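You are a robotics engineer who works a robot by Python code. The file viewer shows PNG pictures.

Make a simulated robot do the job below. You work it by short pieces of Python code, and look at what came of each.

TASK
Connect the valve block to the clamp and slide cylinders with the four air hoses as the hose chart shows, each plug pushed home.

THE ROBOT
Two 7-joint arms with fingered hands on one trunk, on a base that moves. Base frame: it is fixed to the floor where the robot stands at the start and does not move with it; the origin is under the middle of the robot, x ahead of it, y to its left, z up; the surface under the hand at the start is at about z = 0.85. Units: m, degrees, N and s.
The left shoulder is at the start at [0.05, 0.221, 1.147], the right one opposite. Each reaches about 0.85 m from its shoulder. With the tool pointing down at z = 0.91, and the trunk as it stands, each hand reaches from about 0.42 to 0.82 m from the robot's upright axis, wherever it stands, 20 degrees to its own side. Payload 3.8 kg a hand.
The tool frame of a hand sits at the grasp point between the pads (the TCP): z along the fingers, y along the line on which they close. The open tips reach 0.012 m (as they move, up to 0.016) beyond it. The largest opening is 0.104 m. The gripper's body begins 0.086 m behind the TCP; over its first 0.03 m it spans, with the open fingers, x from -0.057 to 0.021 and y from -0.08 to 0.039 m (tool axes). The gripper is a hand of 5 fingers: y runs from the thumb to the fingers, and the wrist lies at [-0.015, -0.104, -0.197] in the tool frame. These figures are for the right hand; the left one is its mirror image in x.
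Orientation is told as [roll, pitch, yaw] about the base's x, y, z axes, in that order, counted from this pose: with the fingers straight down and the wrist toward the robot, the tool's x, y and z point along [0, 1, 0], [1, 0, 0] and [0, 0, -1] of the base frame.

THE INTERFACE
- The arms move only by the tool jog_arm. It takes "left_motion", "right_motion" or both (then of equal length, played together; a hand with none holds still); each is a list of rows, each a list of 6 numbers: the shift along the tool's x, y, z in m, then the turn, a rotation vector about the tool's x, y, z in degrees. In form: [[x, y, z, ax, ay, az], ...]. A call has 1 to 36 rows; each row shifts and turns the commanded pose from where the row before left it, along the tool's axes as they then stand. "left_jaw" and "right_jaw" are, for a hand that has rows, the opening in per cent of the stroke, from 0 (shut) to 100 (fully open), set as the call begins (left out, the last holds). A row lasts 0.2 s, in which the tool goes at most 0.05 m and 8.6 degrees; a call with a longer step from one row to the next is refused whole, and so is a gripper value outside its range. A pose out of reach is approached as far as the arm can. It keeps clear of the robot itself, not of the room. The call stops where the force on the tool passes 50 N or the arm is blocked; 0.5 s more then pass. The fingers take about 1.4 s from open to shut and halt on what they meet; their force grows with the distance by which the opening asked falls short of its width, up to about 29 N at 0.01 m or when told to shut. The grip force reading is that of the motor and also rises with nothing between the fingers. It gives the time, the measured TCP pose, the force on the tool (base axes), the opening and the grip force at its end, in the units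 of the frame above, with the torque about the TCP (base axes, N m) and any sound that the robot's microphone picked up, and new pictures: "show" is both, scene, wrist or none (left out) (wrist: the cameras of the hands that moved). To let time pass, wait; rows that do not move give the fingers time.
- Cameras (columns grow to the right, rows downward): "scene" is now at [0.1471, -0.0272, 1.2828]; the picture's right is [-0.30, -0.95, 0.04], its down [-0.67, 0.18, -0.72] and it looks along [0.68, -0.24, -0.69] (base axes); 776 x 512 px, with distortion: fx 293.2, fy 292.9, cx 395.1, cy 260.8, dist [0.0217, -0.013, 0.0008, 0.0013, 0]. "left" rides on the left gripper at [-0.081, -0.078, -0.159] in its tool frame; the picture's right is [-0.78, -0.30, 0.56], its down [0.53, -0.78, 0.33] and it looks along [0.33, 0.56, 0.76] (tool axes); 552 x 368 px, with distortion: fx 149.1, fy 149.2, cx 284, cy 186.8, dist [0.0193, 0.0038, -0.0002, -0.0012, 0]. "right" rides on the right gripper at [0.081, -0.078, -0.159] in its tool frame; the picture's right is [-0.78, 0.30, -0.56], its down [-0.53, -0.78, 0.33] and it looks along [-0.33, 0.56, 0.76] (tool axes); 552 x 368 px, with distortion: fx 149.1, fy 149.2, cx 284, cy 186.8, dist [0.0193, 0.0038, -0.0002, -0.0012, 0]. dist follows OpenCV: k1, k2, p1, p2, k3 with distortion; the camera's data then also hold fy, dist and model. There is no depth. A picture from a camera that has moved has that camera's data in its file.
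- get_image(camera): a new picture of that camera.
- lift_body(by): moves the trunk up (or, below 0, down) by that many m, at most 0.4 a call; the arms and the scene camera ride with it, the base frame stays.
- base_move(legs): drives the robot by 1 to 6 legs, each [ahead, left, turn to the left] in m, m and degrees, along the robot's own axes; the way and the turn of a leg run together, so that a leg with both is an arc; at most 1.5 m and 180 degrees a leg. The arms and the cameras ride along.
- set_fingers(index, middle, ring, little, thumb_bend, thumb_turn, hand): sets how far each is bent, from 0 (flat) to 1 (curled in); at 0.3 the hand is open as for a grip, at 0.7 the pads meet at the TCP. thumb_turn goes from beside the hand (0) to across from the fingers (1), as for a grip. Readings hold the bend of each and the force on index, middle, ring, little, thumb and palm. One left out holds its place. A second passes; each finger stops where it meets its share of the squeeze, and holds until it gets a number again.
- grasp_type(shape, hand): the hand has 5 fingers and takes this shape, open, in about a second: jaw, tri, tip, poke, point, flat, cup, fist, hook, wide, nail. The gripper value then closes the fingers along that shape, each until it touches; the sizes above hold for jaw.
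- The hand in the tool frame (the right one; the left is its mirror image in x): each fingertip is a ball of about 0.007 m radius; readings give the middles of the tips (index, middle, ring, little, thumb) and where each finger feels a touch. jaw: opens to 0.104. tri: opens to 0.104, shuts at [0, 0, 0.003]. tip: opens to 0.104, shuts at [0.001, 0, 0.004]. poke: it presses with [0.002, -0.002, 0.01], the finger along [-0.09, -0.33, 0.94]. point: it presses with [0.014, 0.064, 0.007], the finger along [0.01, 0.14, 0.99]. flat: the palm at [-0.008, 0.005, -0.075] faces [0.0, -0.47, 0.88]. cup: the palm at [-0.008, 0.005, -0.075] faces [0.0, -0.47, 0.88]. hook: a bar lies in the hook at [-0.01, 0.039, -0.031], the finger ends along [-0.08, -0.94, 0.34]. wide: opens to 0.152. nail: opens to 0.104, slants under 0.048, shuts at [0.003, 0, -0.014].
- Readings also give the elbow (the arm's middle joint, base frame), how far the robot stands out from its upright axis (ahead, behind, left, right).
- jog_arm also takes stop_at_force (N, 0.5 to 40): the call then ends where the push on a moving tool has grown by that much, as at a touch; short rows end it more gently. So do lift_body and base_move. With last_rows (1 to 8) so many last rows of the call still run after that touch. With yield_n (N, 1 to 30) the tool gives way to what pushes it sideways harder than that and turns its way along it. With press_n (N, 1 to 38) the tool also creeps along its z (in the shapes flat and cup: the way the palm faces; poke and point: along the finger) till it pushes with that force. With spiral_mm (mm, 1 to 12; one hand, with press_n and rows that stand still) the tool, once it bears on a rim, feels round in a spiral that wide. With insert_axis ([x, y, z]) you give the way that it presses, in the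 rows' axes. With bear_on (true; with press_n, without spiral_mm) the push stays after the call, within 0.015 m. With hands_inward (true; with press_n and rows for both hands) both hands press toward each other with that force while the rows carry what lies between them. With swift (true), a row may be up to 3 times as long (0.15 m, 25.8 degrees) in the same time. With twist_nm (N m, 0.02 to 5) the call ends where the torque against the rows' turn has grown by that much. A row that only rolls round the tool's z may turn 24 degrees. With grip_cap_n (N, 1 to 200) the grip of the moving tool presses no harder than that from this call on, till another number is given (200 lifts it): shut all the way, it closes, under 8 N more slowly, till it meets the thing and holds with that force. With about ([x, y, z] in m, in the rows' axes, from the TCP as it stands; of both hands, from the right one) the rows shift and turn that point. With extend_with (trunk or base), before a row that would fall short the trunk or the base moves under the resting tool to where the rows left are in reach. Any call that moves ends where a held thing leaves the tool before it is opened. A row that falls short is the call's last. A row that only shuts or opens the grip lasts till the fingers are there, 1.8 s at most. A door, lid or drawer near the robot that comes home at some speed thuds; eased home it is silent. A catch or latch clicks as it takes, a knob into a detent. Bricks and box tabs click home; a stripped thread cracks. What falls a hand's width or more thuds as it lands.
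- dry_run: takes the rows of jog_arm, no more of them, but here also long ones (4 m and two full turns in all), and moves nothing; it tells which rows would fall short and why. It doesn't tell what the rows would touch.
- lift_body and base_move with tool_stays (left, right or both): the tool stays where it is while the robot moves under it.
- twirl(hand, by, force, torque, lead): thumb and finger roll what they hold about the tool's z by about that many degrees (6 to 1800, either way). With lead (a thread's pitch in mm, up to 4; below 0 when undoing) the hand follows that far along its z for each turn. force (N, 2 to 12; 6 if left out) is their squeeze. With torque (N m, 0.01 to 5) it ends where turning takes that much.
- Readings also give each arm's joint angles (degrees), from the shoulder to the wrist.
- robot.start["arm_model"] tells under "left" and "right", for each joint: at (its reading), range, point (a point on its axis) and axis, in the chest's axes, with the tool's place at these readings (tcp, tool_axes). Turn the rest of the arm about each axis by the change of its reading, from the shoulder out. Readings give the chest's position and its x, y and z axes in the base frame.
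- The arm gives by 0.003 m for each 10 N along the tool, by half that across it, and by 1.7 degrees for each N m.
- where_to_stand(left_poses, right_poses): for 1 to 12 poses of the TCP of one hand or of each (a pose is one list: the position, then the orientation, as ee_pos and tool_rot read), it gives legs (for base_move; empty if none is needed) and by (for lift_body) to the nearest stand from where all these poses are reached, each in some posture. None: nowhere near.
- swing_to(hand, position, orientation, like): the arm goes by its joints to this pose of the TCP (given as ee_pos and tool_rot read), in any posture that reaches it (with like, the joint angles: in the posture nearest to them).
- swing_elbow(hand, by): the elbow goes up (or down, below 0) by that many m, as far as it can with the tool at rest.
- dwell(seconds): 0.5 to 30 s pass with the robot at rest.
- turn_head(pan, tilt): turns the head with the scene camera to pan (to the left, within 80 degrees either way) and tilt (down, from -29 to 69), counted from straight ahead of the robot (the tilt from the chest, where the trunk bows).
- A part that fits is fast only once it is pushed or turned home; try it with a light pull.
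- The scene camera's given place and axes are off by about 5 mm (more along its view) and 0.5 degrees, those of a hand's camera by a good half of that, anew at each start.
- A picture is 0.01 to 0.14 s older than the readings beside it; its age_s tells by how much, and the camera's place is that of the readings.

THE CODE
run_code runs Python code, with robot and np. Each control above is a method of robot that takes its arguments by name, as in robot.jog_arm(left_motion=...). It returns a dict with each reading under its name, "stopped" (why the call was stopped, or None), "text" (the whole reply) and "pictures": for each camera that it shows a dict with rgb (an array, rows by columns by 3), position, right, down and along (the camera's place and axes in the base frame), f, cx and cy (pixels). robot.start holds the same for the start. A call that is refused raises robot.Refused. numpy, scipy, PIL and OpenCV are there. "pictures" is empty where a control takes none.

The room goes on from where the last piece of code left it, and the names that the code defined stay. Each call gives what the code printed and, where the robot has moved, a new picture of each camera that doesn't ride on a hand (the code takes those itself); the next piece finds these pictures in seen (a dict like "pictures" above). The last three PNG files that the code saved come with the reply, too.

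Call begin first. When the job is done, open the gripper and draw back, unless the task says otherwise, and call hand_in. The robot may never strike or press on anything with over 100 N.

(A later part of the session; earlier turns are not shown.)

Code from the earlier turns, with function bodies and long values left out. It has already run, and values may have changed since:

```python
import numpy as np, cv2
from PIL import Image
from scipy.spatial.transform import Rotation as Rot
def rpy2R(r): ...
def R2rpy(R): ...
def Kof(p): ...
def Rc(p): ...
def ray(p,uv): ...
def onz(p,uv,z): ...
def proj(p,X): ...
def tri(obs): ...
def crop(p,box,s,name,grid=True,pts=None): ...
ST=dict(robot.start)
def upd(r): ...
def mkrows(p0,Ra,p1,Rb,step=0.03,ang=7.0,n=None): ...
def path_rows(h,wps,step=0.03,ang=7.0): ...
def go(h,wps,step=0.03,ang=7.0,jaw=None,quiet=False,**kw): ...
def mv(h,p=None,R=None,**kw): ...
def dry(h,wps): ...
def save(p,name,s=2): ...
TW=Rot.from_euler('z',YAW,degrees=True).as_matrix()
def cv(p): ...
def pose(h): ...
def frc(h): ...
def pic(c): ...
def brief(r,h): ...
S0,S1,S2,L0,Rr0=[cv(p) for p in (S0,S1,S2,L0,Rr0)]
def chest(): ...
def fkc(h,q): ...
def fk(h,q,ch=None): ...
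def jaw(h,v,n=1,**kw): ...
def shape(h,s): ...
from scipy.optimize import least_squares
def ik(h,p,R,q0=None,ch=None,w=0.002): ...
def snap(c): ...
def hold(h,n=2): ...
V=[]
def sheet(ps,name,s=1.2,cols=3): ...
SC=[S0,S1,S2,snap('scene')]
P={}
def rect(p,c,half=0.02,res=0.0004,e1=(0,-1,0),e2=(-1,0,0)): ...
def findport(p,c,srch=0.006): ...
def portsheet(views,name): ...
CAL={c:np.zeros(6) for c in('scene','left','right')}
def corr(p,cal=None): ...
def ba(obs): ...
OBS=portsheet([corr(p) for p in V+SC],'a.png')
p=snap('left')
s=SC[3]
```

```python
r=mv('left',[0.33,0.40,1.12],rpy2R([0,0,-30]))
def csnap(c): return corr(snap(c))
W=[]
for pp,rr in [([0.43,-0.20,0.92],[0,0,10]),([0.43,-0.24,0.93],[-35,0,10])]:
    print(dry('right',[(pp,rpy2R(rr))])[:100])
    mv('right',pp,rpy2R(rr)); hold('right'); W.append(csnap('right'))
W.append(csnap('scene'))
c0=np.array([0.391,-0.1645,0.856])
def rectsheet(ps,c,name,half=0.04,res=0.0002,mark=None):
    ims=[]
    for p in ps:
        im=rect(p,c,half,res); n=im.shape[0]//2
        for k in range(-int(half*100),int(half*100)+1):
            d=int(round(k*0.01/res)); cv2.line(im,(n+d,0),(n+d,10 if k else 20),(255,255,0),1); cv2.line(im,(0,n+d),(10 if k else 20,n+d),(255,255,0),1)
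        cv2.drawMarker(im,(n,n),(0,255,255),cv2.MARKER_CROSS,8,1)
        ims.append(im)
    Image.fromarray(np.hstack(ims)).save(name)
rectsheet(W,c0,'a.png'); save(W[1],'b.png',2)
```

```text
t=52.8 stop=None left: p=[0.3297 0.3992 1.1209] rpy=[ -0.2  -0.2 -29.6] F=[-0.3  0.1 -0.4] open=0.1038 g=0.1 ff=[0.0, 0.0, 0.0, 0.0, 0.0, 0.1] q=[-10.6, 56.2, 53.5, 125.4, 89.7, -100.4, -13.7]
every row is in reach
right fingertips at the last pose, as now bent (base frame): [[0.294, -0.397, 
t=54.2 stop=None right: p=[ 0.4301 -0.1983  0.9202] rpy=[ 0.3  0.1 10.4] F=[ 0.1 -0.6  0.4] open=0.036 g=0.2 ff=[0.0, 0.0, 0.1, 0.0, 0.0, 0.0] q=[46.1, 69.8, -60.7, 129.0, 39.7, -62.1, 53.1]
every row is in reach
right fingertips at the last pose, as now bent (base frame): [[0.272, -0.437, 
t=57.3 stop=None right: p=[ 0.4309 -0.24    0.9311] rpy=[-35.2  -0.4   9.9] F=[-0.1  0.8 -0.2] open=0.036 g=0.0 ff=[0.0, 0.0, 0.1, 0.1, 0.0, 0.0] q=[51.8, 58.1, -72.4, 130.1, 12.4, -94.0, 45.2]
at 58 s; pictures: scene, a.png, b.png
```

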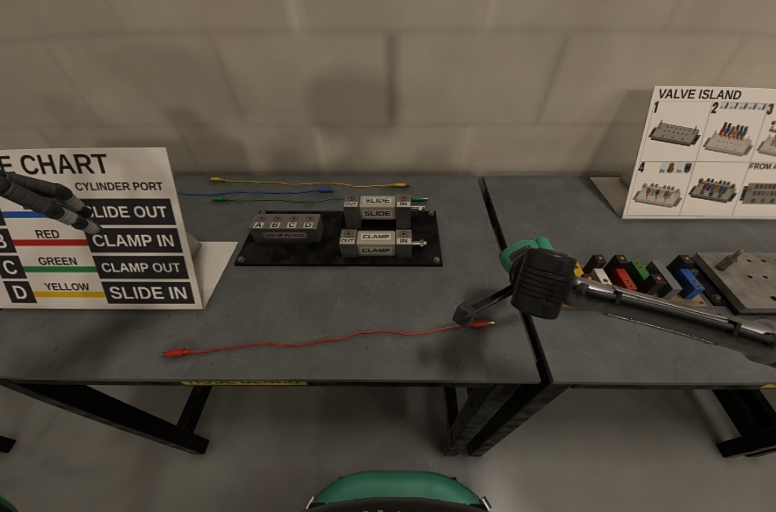

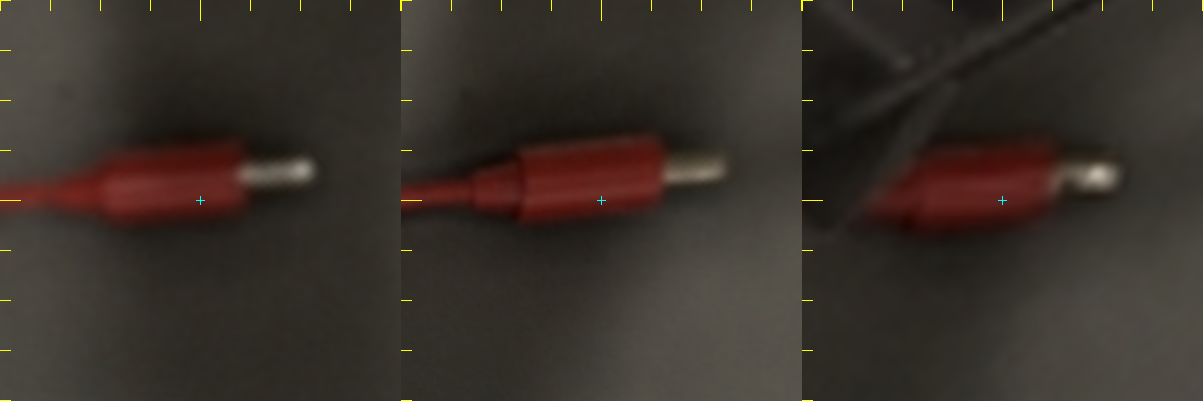

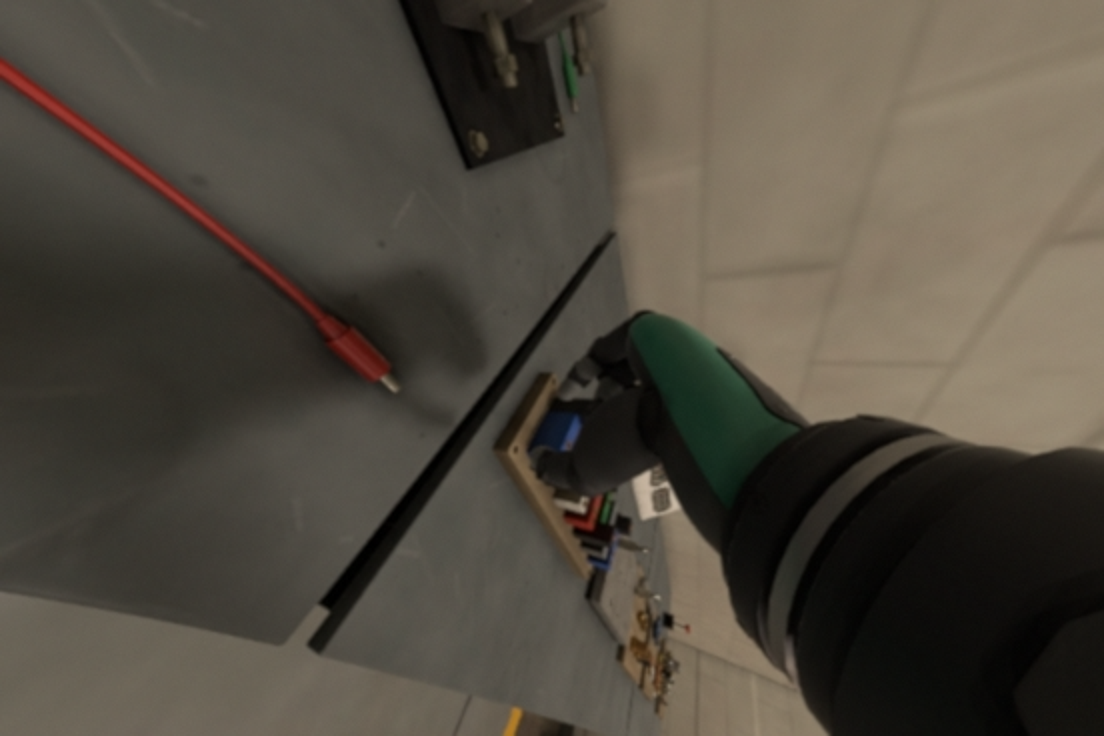

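```python
PL=dict(rb=0.007,lb=0.026,rs=0.0025,ls=0.014)
def basis(a):
    a=a/np.linalg.norm(a); e=np.cross(a,[0.3,0.5,0.81]); e/=np.linalg.norm(e); return a,e,np.cross(a,e)
def circ(c,a,r,n=24):
    a,e,f=basis(a); t=np.linspace(0,2*np.pi,n,endpoint=False); return c+r*(np.outer(np.cos(t),e)+np.outer(np.sin(t),f))
def parts(c,a,PL=PL):
    a=a/np.linalg.norm(a); h=PL['lb']/2
    return [np.vstack([circ(c-a*h,a,PL['rb']),circ(c+a*h,a,PL['rb'])]),np.vstack([circ(c-a*h,a,0.005),circ(c-a*(h+0.010),a,0.003)]),np.vstack([circ(c+a*h,a,PL['rs']),circ(c+a*(h+PL['ls']),a,PL['rs'])])]
def cscore(rgb,col):
    f=rgb.astype(np.float32)+4; r,g,b=f[...,0],f[...,1],f[...,2]; s=(r+g+b)/3
    return {'red':(r-np.maximum(g,b))/s/0.8,'green':(g-r)/s/0.7,'blue':(b-r)/s/0.8,'yellow':(np.minimum(r,g*1.3)-b-0.25*s)/s/0.7}[col]
def overlay(ps,c,a,name,half=0.04,size=420,extra=None):
    rows=[[],[]]
    for p in ps:
        uv=proj(p,c)[0]; d=np.abs(proj(p,c+half*Rc(p)[0])[0]-uv).max(); d=max(d,np.abs(proj(p,c+half*Rc(p)[1])[0]-uv).max())
        s=size/(2*d); M=np.array([[s,0,size/2-s*uv[0]],[0,s,size/2-s*uv[1]]])
        im=cv2.warpAffine(p['rgb'],M,(size,size),flags=cv2.INTER_CUBIC)
        im=(255*(im/255.)**0.7).astype(np.uint8); rows[0].append(im.copy())
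        for X in parts(c,a):
            q=proj(p,X)*s+M[:,2]; cv2.polylines(im,[cv2.convexHull((q*16).astype(np.int32))],True,(0,255,255),1,cv2.LINE_AA,4)
        if extra is not None:
            for X in extra:
                q=proj(p,X)[0]*s+M[:,2]; cv2.drawMarker(im,(int(q[0]),int(q[1])),(255,0,255),cv2.MARKER_CROSS,10,1)
        cv2.putText(im,f'{p["cam"]} c=({uv[0]:.1f},{uv[1]:.1f}) s={s:.2f}',(3,12),0,0.4,(255,255,0),1)
        rows[1].append(im)
    Image.fromarray(np.vstack([np.hstack(r) for r in rows])).save(name)
def fitplug(ps,c,a,col,fixz=None,free=False):
    data=[]
    for p in ps:
        uv=proj(p,c)[0]; d=np.linalg.norm(proj(p,c+0.024*Rc(p)[0])[0]-uv); d=max(d,np.linalg.norm(proj(p,c+0.024*Rc(p)[1])[0]-uv))
        N=96; s=N/(2*d); M=np.array([[s,0,N/2-s*uv[0]],[0,s,N/2-s*uv[1]]])
        im=cv2.warpAffine(p['rgb'],M,(N,N),flags=cv2.INTER_CUBIC)
        f=im.astype(np.float32); r,g,b=f[...,0],f[...,1],f[...,2]
        sc={'red':r-g*1.05,'green':g-r,'blue':b-r,'yellow':r-b*1.3}[col]
        sc=np.clip(sc/(0.7*np.percentile(sc,96)),0,1); data.append((p,s,M,sc,N))
    a,e,f_=basis(np.array(a,float))
    def un(x):
        cc=c+x[:3]; aa=a+e*x[3]*30+f_*x[4]*30
        if fixz is not None: cc=np.r_[cc[:2],fixz]; aa=np.r_[aa[:2],0]
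        pl=dict(PL)
        if free: pl['rb']+=x[5]; pl['lb']+=x[6]
        return cc,aa/np.linalg.norm(aa),pl
    def f(x):
        cc,aa,pl=un(x); out=[]
        for p,s,M,sc,N in data:
            im=np.zeros((N*4,N*4),np.uint8)
            ho=np.vstack([circ(cc,aa,0.0022),circ(cc-aa*0.04,aa,0.0022)])
            for X in parts(cc,aa,pl)[:2]+[ho]:
                q=(proj(p,X)*s+M[:,2])*4+1.5; cv2.fillConvexPoly(im,cv2.convexHull((q*16).astype(np.int32)),255,cv2.LINE_AA,4)
            im=cv2.resize(im.astype(np.float32)/255,(N,N),interpolation=cv2.INTER_AREA); im=cv2.GaussianBlur(im,(0,0),max(1,0.8*s))
            out.append((im-sc).ravel())
        return np.r_[np.concatenate(out),x*20]
    x=np.zeros(7)
    for it in range(25):
        r=f(x); J=np.array([(f(x+d)-f(x-d))/(0.0006) for d in np.eye(7)*0.0003]).T
        dx=-np.linalg.lstsq(J,r,rcond=None)[0]; x+=dx
        if np.abs(dx).max()<2e-5: break
    return un(x)
print(fitplug(W[:2],c0,[0.1,-1,0],'red',free=True))
c,a,_=fitplug(W[:2],c0,[0.1,-1,0],'red'); print(c,a)
overlay(W,c,a,'a.png')
mv('right',[0.45,-0.17,0.90],rpy2R([0,0,10]))
r=mv('right',[0.45,-0.17,0.85],step=0.003,stop_at_force=2); print(r['right_fingertips'])
mv('right',[0.45,-0.17,0.91])
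```

```text
(array([ 0.3931, -0.1593,  0.8602]), array([ 0.0515, -0.9926,  0.1101]), {'rb': np.float64(0.00686491375072951), 'lb': np.float64(0.02690397710930031), 'rs': 0.0025, 'ls': 0.014})
[ 0.3931 -0.1594  0.8603] [ 0.0641 -0.9942  0.0862]
t=59.5 stop=None right: p=[ 0.4507 -0.1696  0.8972] rpy=[ 0.1  0.  10.2] F=[-0.1  0.1  0.4] open=0.036 g=0.1 ff=[0.0, 0.0, 0.1, 0.0, 0.1, 0.1] q=[46.7, 60.9, -63.3, 122.9, 34.7, -64.2, 54.0]
t=62.8 stop=stopped in row 14 (right hand): the force on the tool changed by as much as was asked; the commanded pose now lies on the row's line, as far along as the tool got right: p=[ 0.4494 -0.1708  0.8613] rpy=[ 0.1  0.  10.2] F=[ 0.4 -0.5  1.1] open=0.0361 g=0.0 ff=[0.1, 0.1, 0.0, 0.0, 0.8, 0.1] q=[43.3, 59.3, -65.0, 119.6, 30.0, -60.5, 55.0]
   >> stopped in row 14 (right hand): the force on the tool changed by as much as was asked; the commanded pose now lies on the row's line, as far along as the tool got
[[-0.0002, 0.0254, 0.004], [-0.0095, -0.0041, -0.0466], [-0.0251, -0.0072, -0.0547], [-0.0357, -0.008, -0.062], [-0.0002, -0.0266, 0.0036]]
t=63.7 stop=None right: p=[ 0.4499 -0.1714  0.9114] rpy=[ 0.1  0.2 10.1] F=[-0.2 -0.4 -0.4] open=0.0358 g=0.1 ff=[0.0, 0.0, 0.0, 0.0, 0.0, 0.0] q=[47.1, 61.2, -61.5, 123.9, 36.8, -65.9, 53.0]
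at 64 s; pictures: scene, a.png
```

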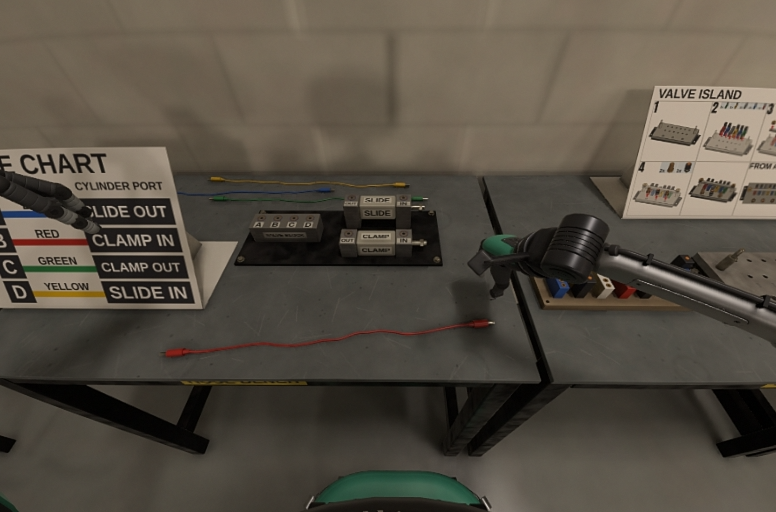

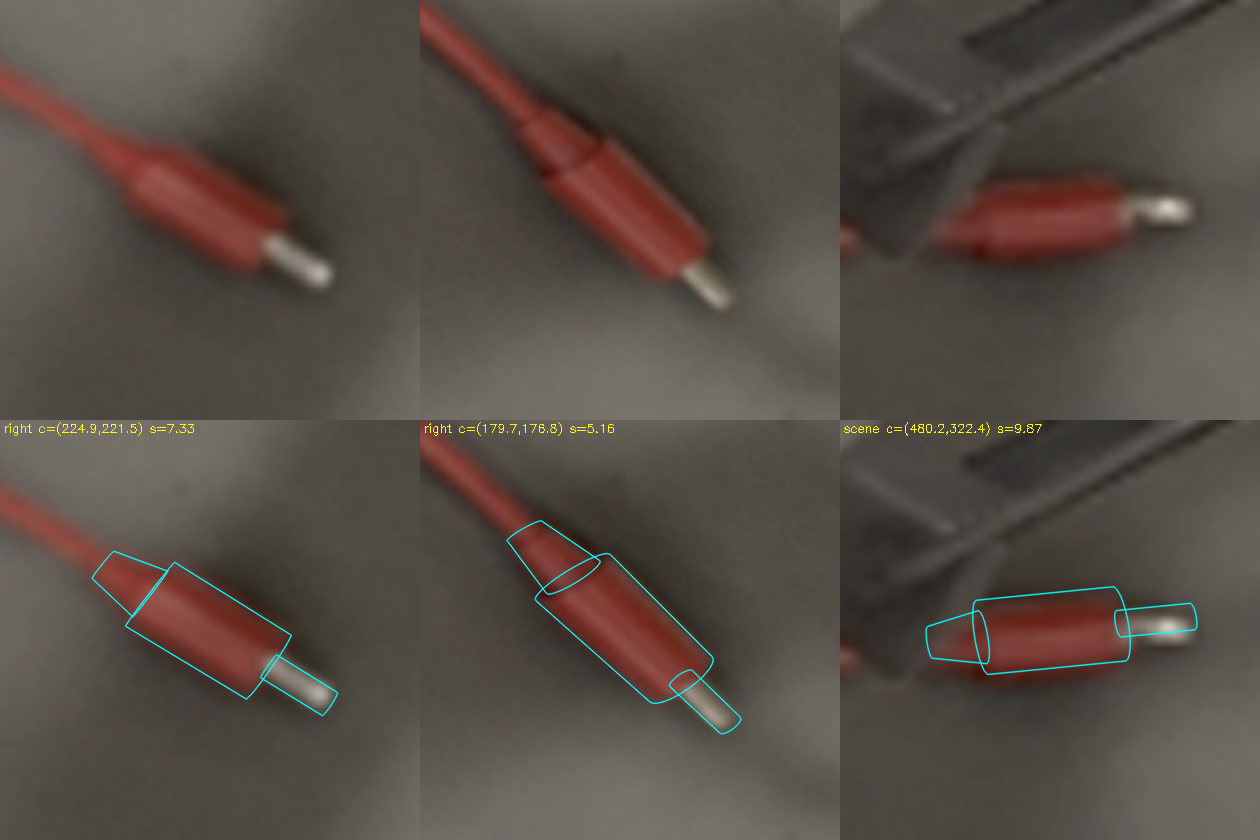

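```python
ZT=0.850; ZP=ZT+0.007
def pickR(a,lean,sx):
    # a: horizontal tip direction; sx=+1 tip toward tool +x, -1 toward tool -x ; tool z leans toward the tip by lean
    a=np.array([a[0],a[1],0.]);a/=np.linalg.norm(a); l=np.radians(lean); dn=np.array([0,0,-1.])
    z=dn*np.cos(l)+a*np.sin(l); x=sx*(a*np.cos(l)-dn*np.sin(l)); return np.array([x,np.cross(z,x),z]).T
PIN=np.array([0.0008,-0.0008,0.003])
c,a,_=fitplug(W[:1],c,a,'red',fixz=ZP); print(c,a)
c,a,_=fitplug(W[1:2],c,a,'red',fixz=ZP); print(c,a)
Rg=pickR(a,40,-1); print(R2rpy(Rg))
pg=c-Rg@PIN
print(dry('right',[(pg+[0,0,0.03],Rg),(pg,Rg)])[:100])
mv('right',pg+[0,0,0.03],Rg); hold('right')
W=[csnap('right'),csnap('scene')]
def tips(h):
    p,R=pose(h); return p+np.array(ST[h+'_fingertips'])@R.T
overlay(W,c,a,'a.png',half=0.06,size=500,extra=tips('right')[[0,4]])
```

```text
[ 0.3943 -0.1592  0.857 ] [ 0.0902 -0.9959  0.    ]
[ 0.3945 -0.1609  0.857 ] [ 0.0949 -0.9955  0.    ]
[-40.       0.       5.4436]
every row is in reach
right fingertips at the last pose, as now bent (base frame): [[0.282, -0.349, 
t=65.3 stop=None right: p=[ 0.3949 -0.159   0.8914] rpy=[-40.   -0.3   5.4] F=[-0.5  0.3 -0.3] open=0.0357 g=0.0 ff=[0.0, 0.0, 0.0, 0.0, 0.0, 0.0] q=[51.6, 37.6, -83.6, 122.6, 2.2, -112.0, 52.9]
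at 66 s; pictures: scene, a.png
```

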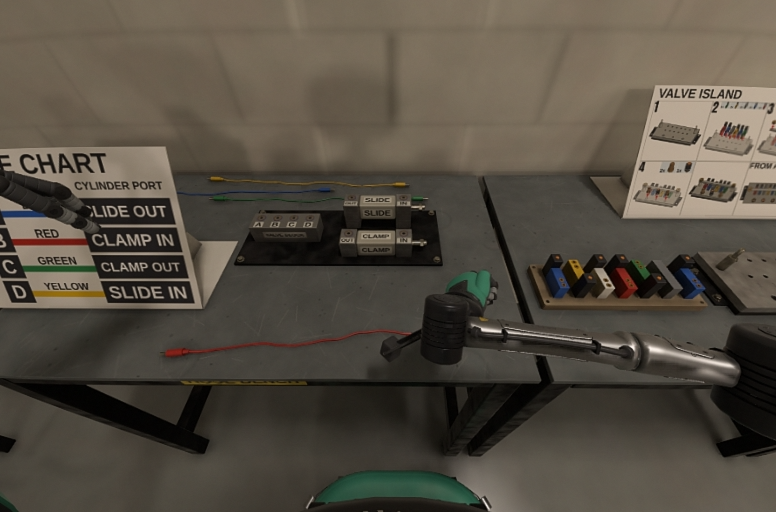

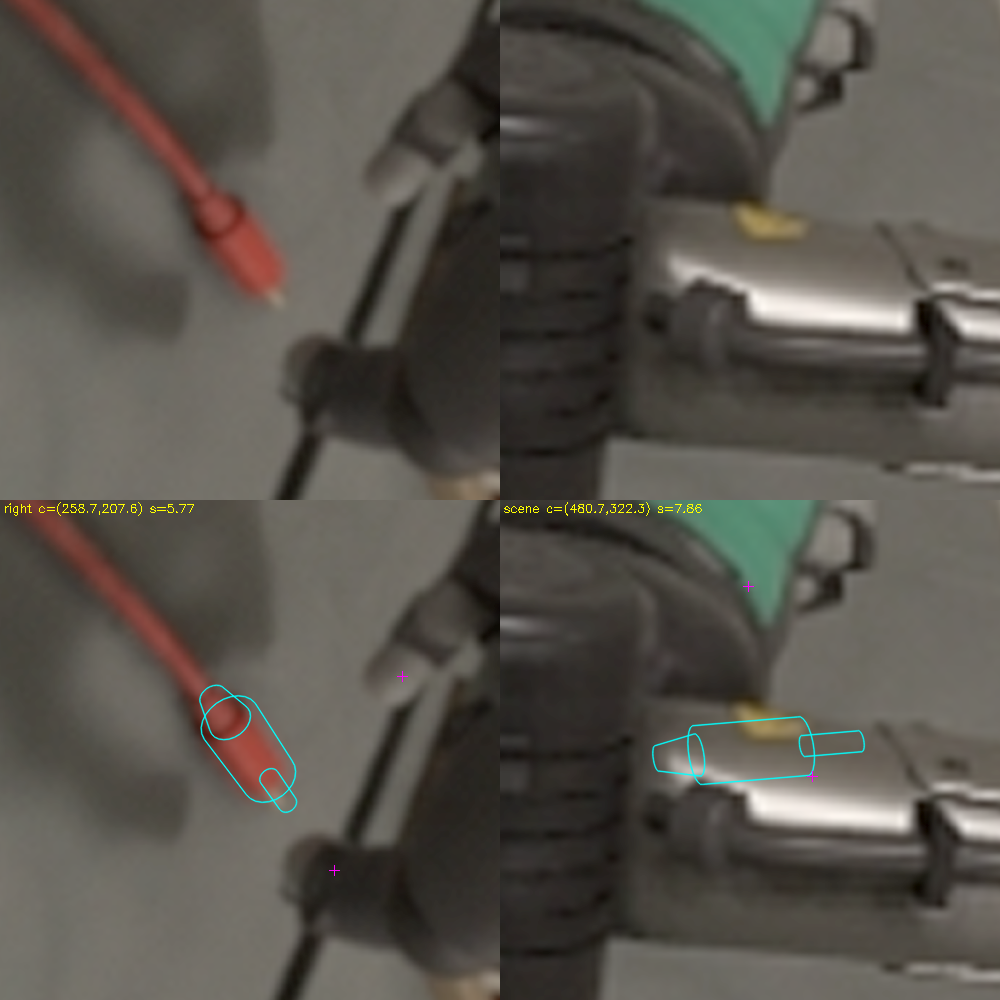

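```python
r=mv('right',pg+[0,0,0.008],Rg,jaw=28)
r=mv('right',pg+[0,0,-0.003],Rg,step=0.002,stop_at_force=1.5)
print(tips('right')[[0,4]])
def rel(h,d,**kw):
    p,R=pose(h); return mv(h,p+np.array(d,float),R,**kw)
W=[csnap('right')]
rel('right',[0,0,0.001])
r=jaw('right',0,grip_cap_n=15); r=hold('right',3); brief(r,'right'); print(r['text'])
W.append(csnap('right'))
overlay(W,c,a,'a.png',half=0.04,size=500,extra=tips('right')[[0,4]])
```

```text
t=67.2 stop=None right: p=[ 0.3956 -0.1597  0.8653] rpy=[-40.2   0.4   5.4] F=[ 0.7 -0.3  0. ] open=0.0275 g=0.0 ff=[0.0, 0.0, 0.1, 0.0, 0.0, 0.0] q=[49.9, 36.9, -84.8, 119.4, 0.7, -109.6, 53.6]
t=68.7 stop=stopped in row 5 (right hand): the force on the tool changed by as much as was asked; the commanded pose now lies on the row's line, as far along as the tool got right: p=[ 0.3959 -0.1586  0.8619] rpy=[-40.1   0.    5.3] F=[0.8 0.2 1.4] open=0.029 g=0.0 ff=[0.1, 0.0, 0.1, 0.0, 0.5, 0.1] q=[49.4, 36.8, -85.1, 118.9, -0.1, -108.9, 54.3]
   >> stopped in row 5 (right hand): the force on the tool changed by as much as was asked; the commanded pose now lies on the row's line, as far along as the tool got
[[ 0.4177 -0.1589  0.8586]
 [ 0.3751 -0.1637  0.8601]]
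t=69.4 stop=None right: p=[ 0.3942 -0.1601  0.8622] rpy=[-40.1   0.    5.3] F=[ 0.2 -0.1 -0.3] open=0.0304 g=0.0 ff=[0.0, 0.1, 0.1, 0.0, 0.0, 0.1] q=[49.4, 37.1, -85.0, 119.3, 0.0, -109.1, 54.2]
t=72.0 stop=None right: p=[ 0.395  -0.1589  0.8625] rpy=[-40.1   0.    5.3] F=[ 0.4 -0.7  2.1] open=0.01 g=7.0 ff=[5.0, 0.1, 0.1, 0.0, 6.4, 0.0] q=[49.4, 37.1, -85.0, 119.4, 0.0, -109.1, 54.2]
time: 72.0
left_ee_pos: [0.4852, 0.1778, 1.1217]
left_tool_rot: [-0.2, 0.0, -60.3]
left_ft_force: [0.7, 0.3, -0.3]
left_mean force: [-0.05, 0.26, -0.13]
left_moment: [0.02, -0.02, 0.0]
left_opening: 0.1038
left_grasp_force: 0.0
left_shape: jaw
left_bend: [0.3, 0.3, 0.3, 0.3, 0.3, 0.97]
left_finger forces: [0.0, 0.0, 0.1, 0.0, 0.0, 0.0]
left_fingertips: [[-0.0062, 0.0582, 0.0032], [0.0105, 0.0585, 0.0045], [0.0276, 0.0603, -0.0001], [0.0433, 0.0568, -0.0184], [0.0003, -0.0589, 0.0018]]
left_joint angles: [-10.6, 56.2, 53.5, 125.3, 89.8, -100.5, -13.8]
left_elbow: [0.2498, 0.4056, 1.0849]
right_ee_pos: [0.2603, -0.3369, 0.8625]
right_tool_rot: [-40.1, 0.0, -25.1]
right_ft_force: [0.0, -0.8, 2.1]
right_mean force: [-0.46, -0.01, 1.33]
right_moment: [-0.04, -0.03, 0.0]
right_opening: 0.01
right_grasp_force: 7.0
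right_shape: tip
right_bend: [0.67, 1.0, 1.0, 1.0, 0.67, 1.0]
right_finger forces: [5.0, 0.1, 0.1, 0.0, 6.4, 0.0]
right_fingertips: [[0.0016, 0.0104, 0.0047], [-0.0076, -0.0021, -0.0589], [-0.025, -0.005, -0.0647], [-0.0374, -0.0057, -0.07], [0.0002, -0.0109, 0.002]]
right_touch: [[0.0027, 0.0053, 0.0051], -, -, -, [0.0016, -0.0063, 0.0036]]
right_joint angles: [49.4, 37.1, -85.0, 119.4, 0.0, -109.1, 54.2]
right_elbow: [-0.0082, -0.4295, 1.0566]
right joints allow a turn about the tool's z of: [10.0, -250.0]
trunk travel left (down, up): [-0.303, 0.154]
robot x, y, heading: [-0.0026, -0.0034, -30.6]
stands out: [0.433, 0.372, 0.542, 0.43]
chest position: [-0.0099, 0.0051, 1.2305]
chest axes: [[0.8586, -0.5086, -0.0637], [0.5097, 0.8604, -0.0001], [0.0549, -0.0324, 0.998]]
head pan, tilt: [0.0, 45.1]
at 72 s; pictures: scene, a.png
```

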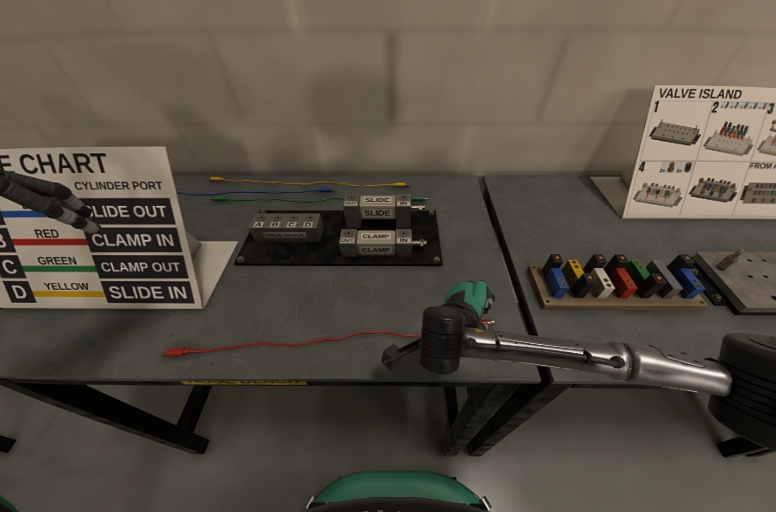

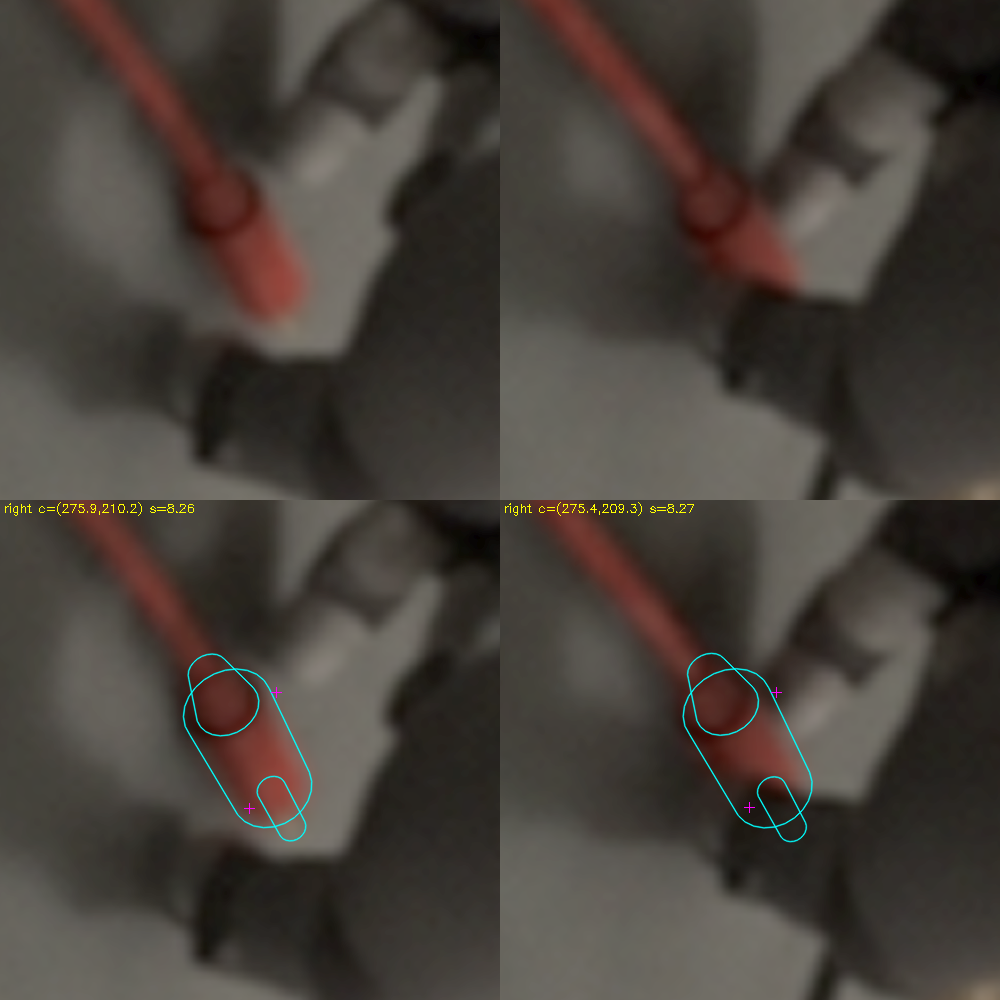

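```python
def gr(h): print('  tips',ST[h+'_fingertips'][0],ST[h+'_fingertips'][1],ST[h+'_fingertips'][4],'touch',ST.get(h+'_touch'),'meanF',None if ST.get(h+'_mean force') is None else np.round(TW.T@np.array(ST[h+'_mean force']),2))
r=hold('right',5); brief(r,'right'); gr('right')
r=rel('right',[0,0,0.024],step=0.006); gr('right')
W=[csnap('right')]
r=jaw('right',0,n=4,grip_cap_n=200); brief(r,'right'); gr('right')
W.append(csnap('right'))
p,R=pose('right')
overlay(W,p+R@np.array([0.002,-0.0005,0.005]),R@(Rg.T@a),'a.png',half=0.04,size=500,extra=tips('right')[[0,4]])
```

```text
t=73.1 stop=None right: p=[ 0.395  -0.1589  0.8625] rpy=[-40.1   0.    5.3] F=[-0.5 -0.9  0.6] open=0.01 g=6.7 ff=[5.0, 0.0, 0.0, 0.0, 6.4, 0.0] q=[49.4, 37.1, -85.0, 119.4, 0.0, -109.1, 54.2]
  tips [0.0016, 0.0104, 0.0047] [-0.0076, -0.0021, -0.0589] [0.0002, -0.0109, 0.002] touch [[0.0017, 0.0065, 0.0051], None, None, None, [0.0009, -0.006, 0.0035]] meanF [-0.19 -0.32  0.96]
t=74.6 stop=None right: p=[ 0.3954 -0.1588  0.8875] rpy=[-40.   -0.1   5.3] F=[ 0.1 -0.5 -0.3] open=0.0103 g=6.5 ff=[4.6, 0.0, 0.0, 0.1, 4.8, 0.0] q=[50.7, 37.4, -83.0, 122.2, 1.6, -111.7, 52.2]
  tips [0.0009, 0.0103, 0.0024] [-0.0076, -0.0021, -0.0589] [0.0001, -0.0099, 0.0024] touch [[0.0023, 0.0066, 0.0052], None, None, None, [0.0025, -0.0054, 0.0041]] meanF [-0.19 -0.32  0.96]
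t=75.4 stop=None right: p=[ 0.3954 -0.1587  0.8872] rpy=[-40.1   0.    5.4] F=[ 0.6 -0.2  0.1] open=0.0083 g=13.0 ff=[9.7, 0.0, 0.1, 0.0, 9.4, 0.0] q=[50.6, 37.4, -83.0, 122.1, 1.6, -111.7, 52.2]
  tips [0.0011, 0.0102, 0.0049] [-0.0076, -0.0021, -0.0589] [0.0001, -0.0099, 0.0024] touch [[0.0017, 0.0056, 0.0043], None, None, None, [0.0034, -0.0055, 0.0039]] meanF [-0.25 -0.15 -0.38]
at 75 s; pictures: scene, a.png
```

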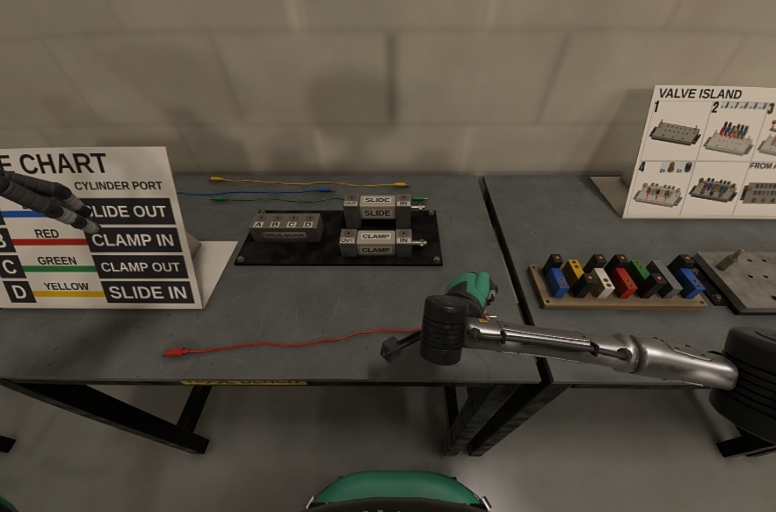

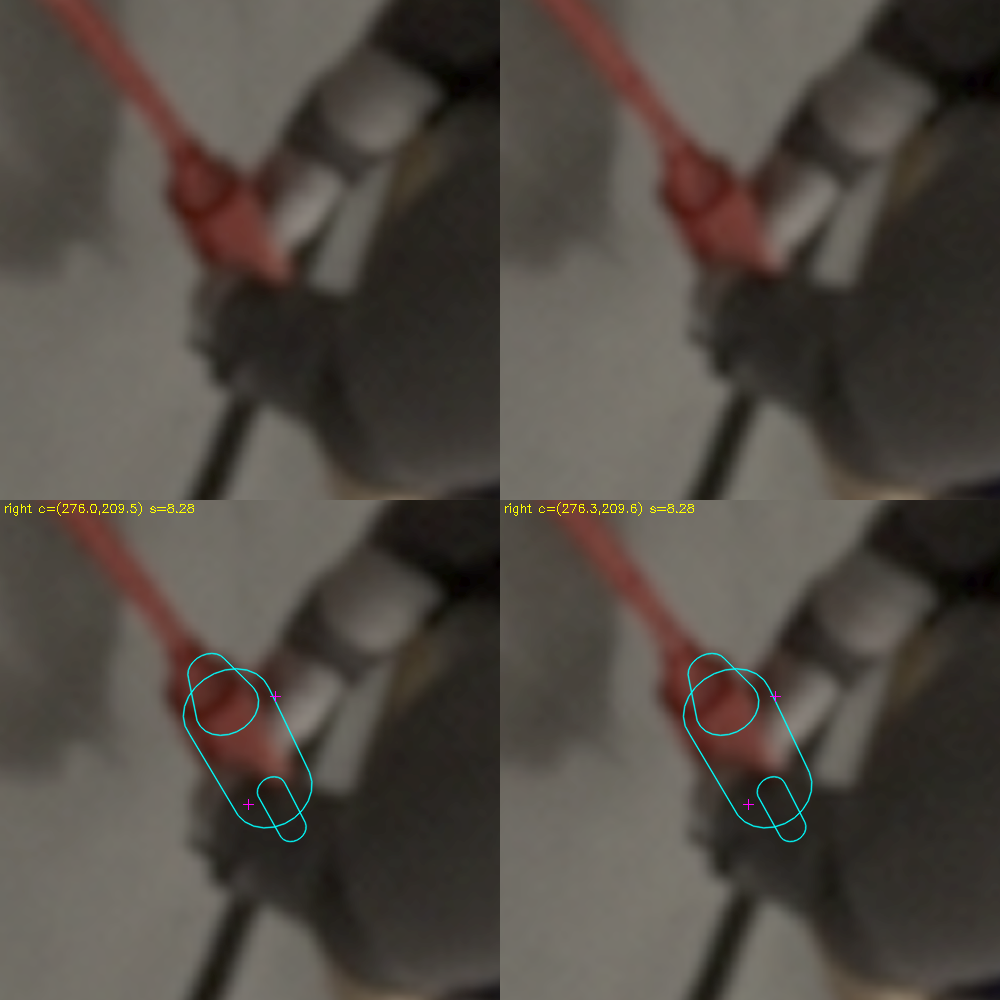

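```python
wp=[([0.43,-0.12,0.92],rpy2R([-10,0,5])),([0.46,-0.05,0.94],rpy2R([50,0,5]))]
print(dry('right',wp)[:300])
r=go('right',wp,ang=5); hold('right',3); gr('right')
W=[csnap('right'),csnap('scene')]
p,R=pose('right')
overlay(W,p+R@np.array([0.003,-0.0005,0.006]),R@(Rg.T@a),'a.png',half=0.05,size=500,extra=tips('right')[[0,4]])
save(W[0],'b.png',2)
```

```text
every row is in reach
right fingertips at the last pose, as now bent (base frame): [[0.381, -0.277, 0.938], [0.347, -0.32, 0.971], [0.339, -0.334, 0.962], [0.332, -0.343, 0.956], [0.363, -0.27, 0.939]]
t=77.1 stop=stopped in row 6 (right hand): the held thing left the tool; the commanded pose is now the measured one right: p=[ 0.4123 -0.1382  0.905 ] rpy=[-22.9   0.2   5.6] F=[-0.3 -0.2  0. ] open=0.0 g=7.7 ff=[0.1, 0.0, 0.0, 0.0, 0.1, 0.0] q=[48.3, 41.8, -71.1, 125.7, 12.8, -100.7, 55.3]
   >> stopped in row 6 (right hand): the held thing left the tool; the commanded pose is now the measured one
  tips [0.0016, 0.0036, 0.0041] [-0.0082, -0.0035, -0.0569] [-0.0055, -0.001, 0.0014] touch [[0.0017, 0.0056, 0.0043], None, None, None, [0.0034, -0.0055, 0.0039]] meanF [-0.01 -0.08  0.08]
at 78 s; pictures: scene, a.png, b.png
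```

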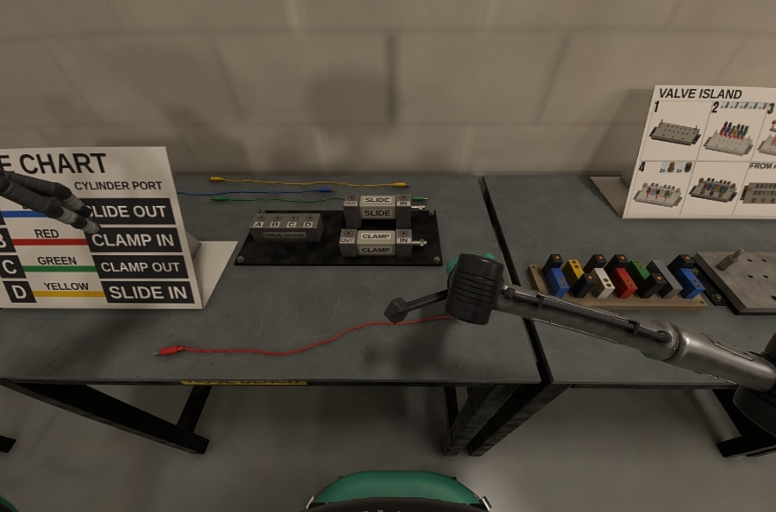

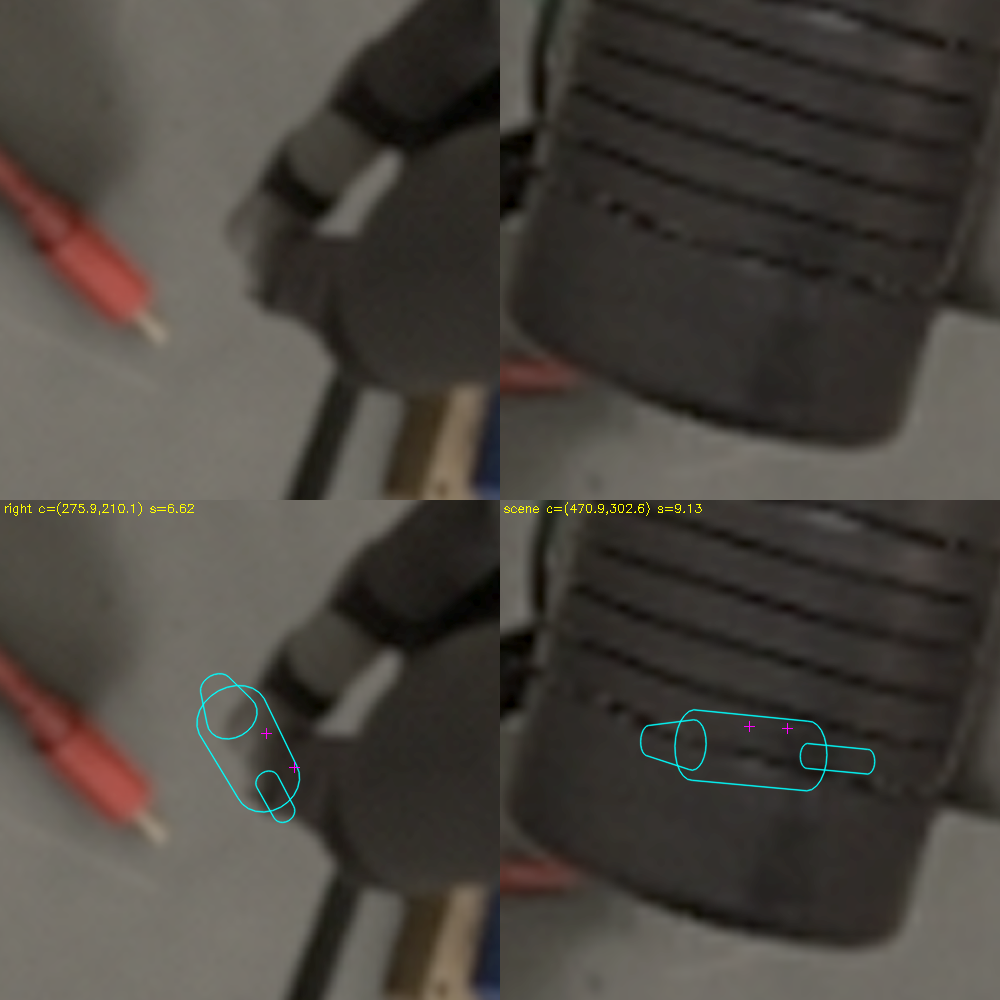

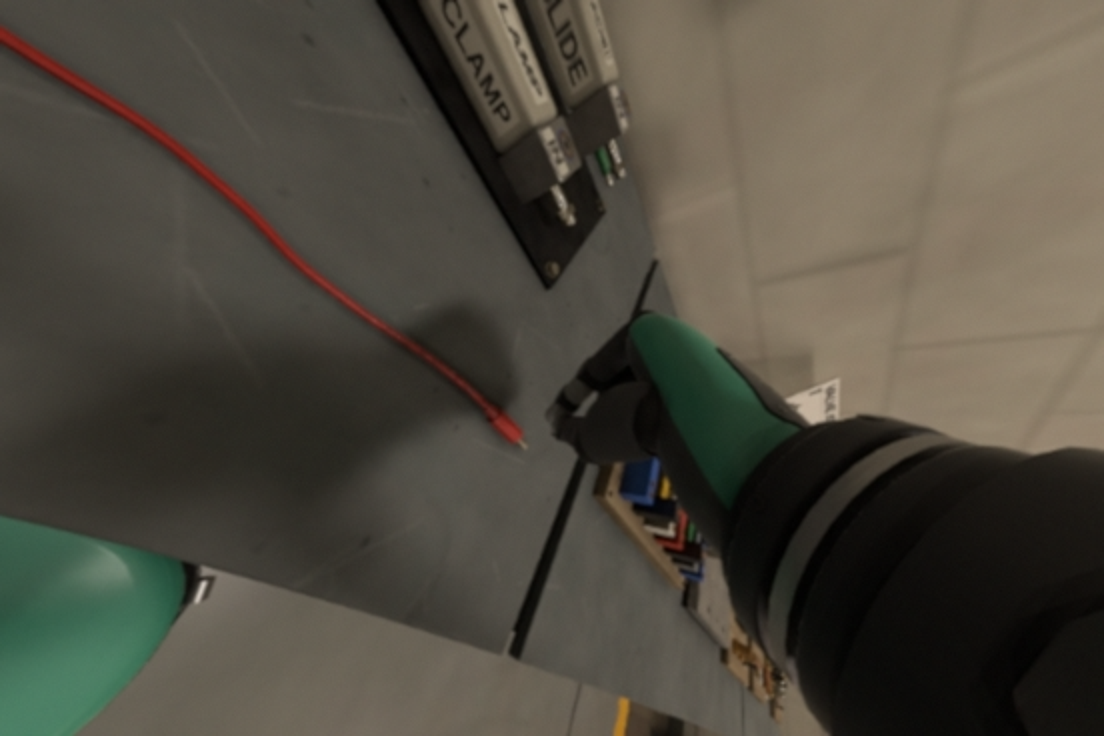

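```python
jaw('right',30)
mv('right',[0.42,-0.14,1.05],rpy2R([20,0,30]))
def RZX(z,x):
    z=np.array(z,float);z/=np.linalg.norm(z);x=np.array(x,float);x-=z*(x@z);x/=np.linalg.norm(x);return np.array([x,np.cross(z,x),z]).T
s=csnap('scene'); print(s['position'])
pt=np.array([0.30,0.04,1.20]); Rv=RZX([0.35,1,0.3],s['position']-pt)
print(R2rpy(Rv),ik('right',pt,Rv)[:3]); print(dry('right',[(pt,Rv)])[:200])
```

```text
t=81.6 stop=None right: p=[ 0.4228 -0.1399  1.0498] rpy=[20.1  0.  29.9] F=[ 1.   0.  -0.6] open=0.0325 g=0.0 ff=[0.0, 0.1, 0.0, 0.1, 0.1, 0.0] q=[47.7, 65.1, -38.7, 123.5, 83.8, -65.0, 24.8]
[ 0.1137 -0.0001  1.3548]
[111.0759 -40.7446 -33.4091] (array([ -4.3748,  32.4648, -45.9707, 142.8614,  62.6512,  24.4546,
         6.2677]), np.float64(8.500091170032681e-06), np.float64(0.004487151109735276))
right hand would fall short: row 3, 4, 5 (row 3: joint 4 at its end (1 is at the shoulder); short by 0.048 m and 16.0 degrees; another posture of the arm reaches the last pose; with extend_with the ro
at 82 s; pictures: scene
```

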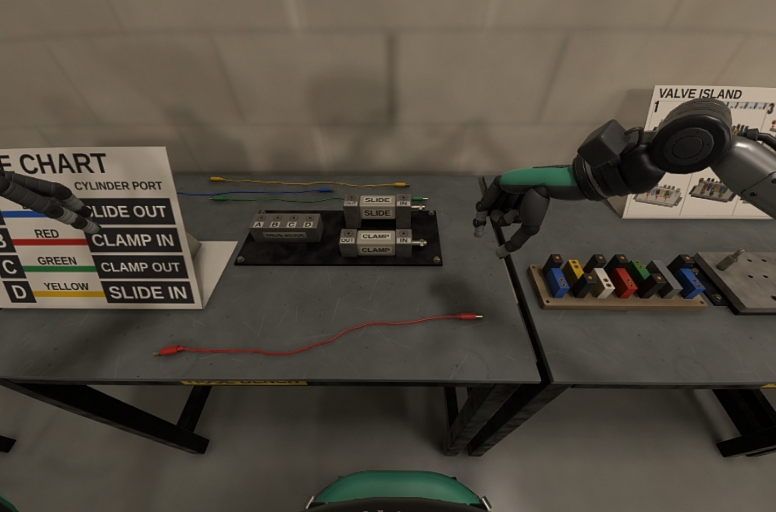

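```python
pt=np.array([0.30,0.10,1.17]); Rv=RZX([0.0,1,0.0],s['position']-pt)
print(R2rpy(Rv),ik('right',pt,Rv)[:3]); t=dry('right',[([0.38,0.0,1.12],rpy2R([60,-20,15])),(pt,Rv)]);print(t[:200])
if t.startswith('every'):
    go('right',[([0.38,0.0,1.12],rpy2R([60,-20,15])),(pt,Rv)])
    upd(robot.turn_head(pan=10,tilt=42))
    ims=[];HV=[]
    for sh,v in [('tip',30),('tip',14),('tri',14),('nail',30),('nail',14),('nail',0)]:
        if ST['right_shape']!=sh: shape('right',sh)
        jaw('right',v); hold('right'); p=csnap('scene'); pp,R=pose('right'); HV.append((p,pp,R,ST['right_fingertips'],csnap('right')))
        im=rect(p,pp-0.02*R[:,2],0.05,0.0002,R[:,1],R[:,2]); im=(255*(im/255.)**0.6).astype(np.uint8)
        for f in np.array(ST['right_fingertips'])[[0,4]]:
            cv2.circle(im,(int(250+f[1]/0.0002),int(350+f[2]/0.0002)),35,(0,255,255),1)
        cv2.drawMarker(im,(250,350),(255,255,0),cv2.MARKER_CROSS,10,1); cv2.putText(im,f"{sh} {v} {ST['right_opening']}",(5,15),0,0.5,(255,255,0),1)
        ims.append(im)
    Image.fromarray(np.vstack([np.hstack(ims[:3]),np.hstack(ims[3:])])).save('a.png')
```

```text
[ 90.     -45.2204   0.    ] (array([ 13.2798,  35.3838, -48.2852, 137.3595,  70.13  ,   3.8855,
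        13.0434]), np.float64(6.330612313218719e-06), np.float64(0.004125281151344969))
every row is in reach
right fingertips at the last pose, as now bent (base frame): [[0.324, -0.069, 1.186], [0.287, -0.106, 1.161], [0.292, -0.118, 1.147], [0.294, -0.128, 1.139], [0.295, -0.053, 1.15
t=84.6 stop=None right: p=[0.2991 0.1022 1.1698] rpy=[ 89.9 -45.5   0.1] F=[ 0.3 -0.7 -0.7] open=0.0323 g=0.1 ff=[0.0, 0.0, 0.1, 0.1, 0.0, 0.0] q=[10.7, 33.6, -46.3, 137.5, 37.7, 1.9, 43.8]
at 99 s; pictures: scene, a.png
```

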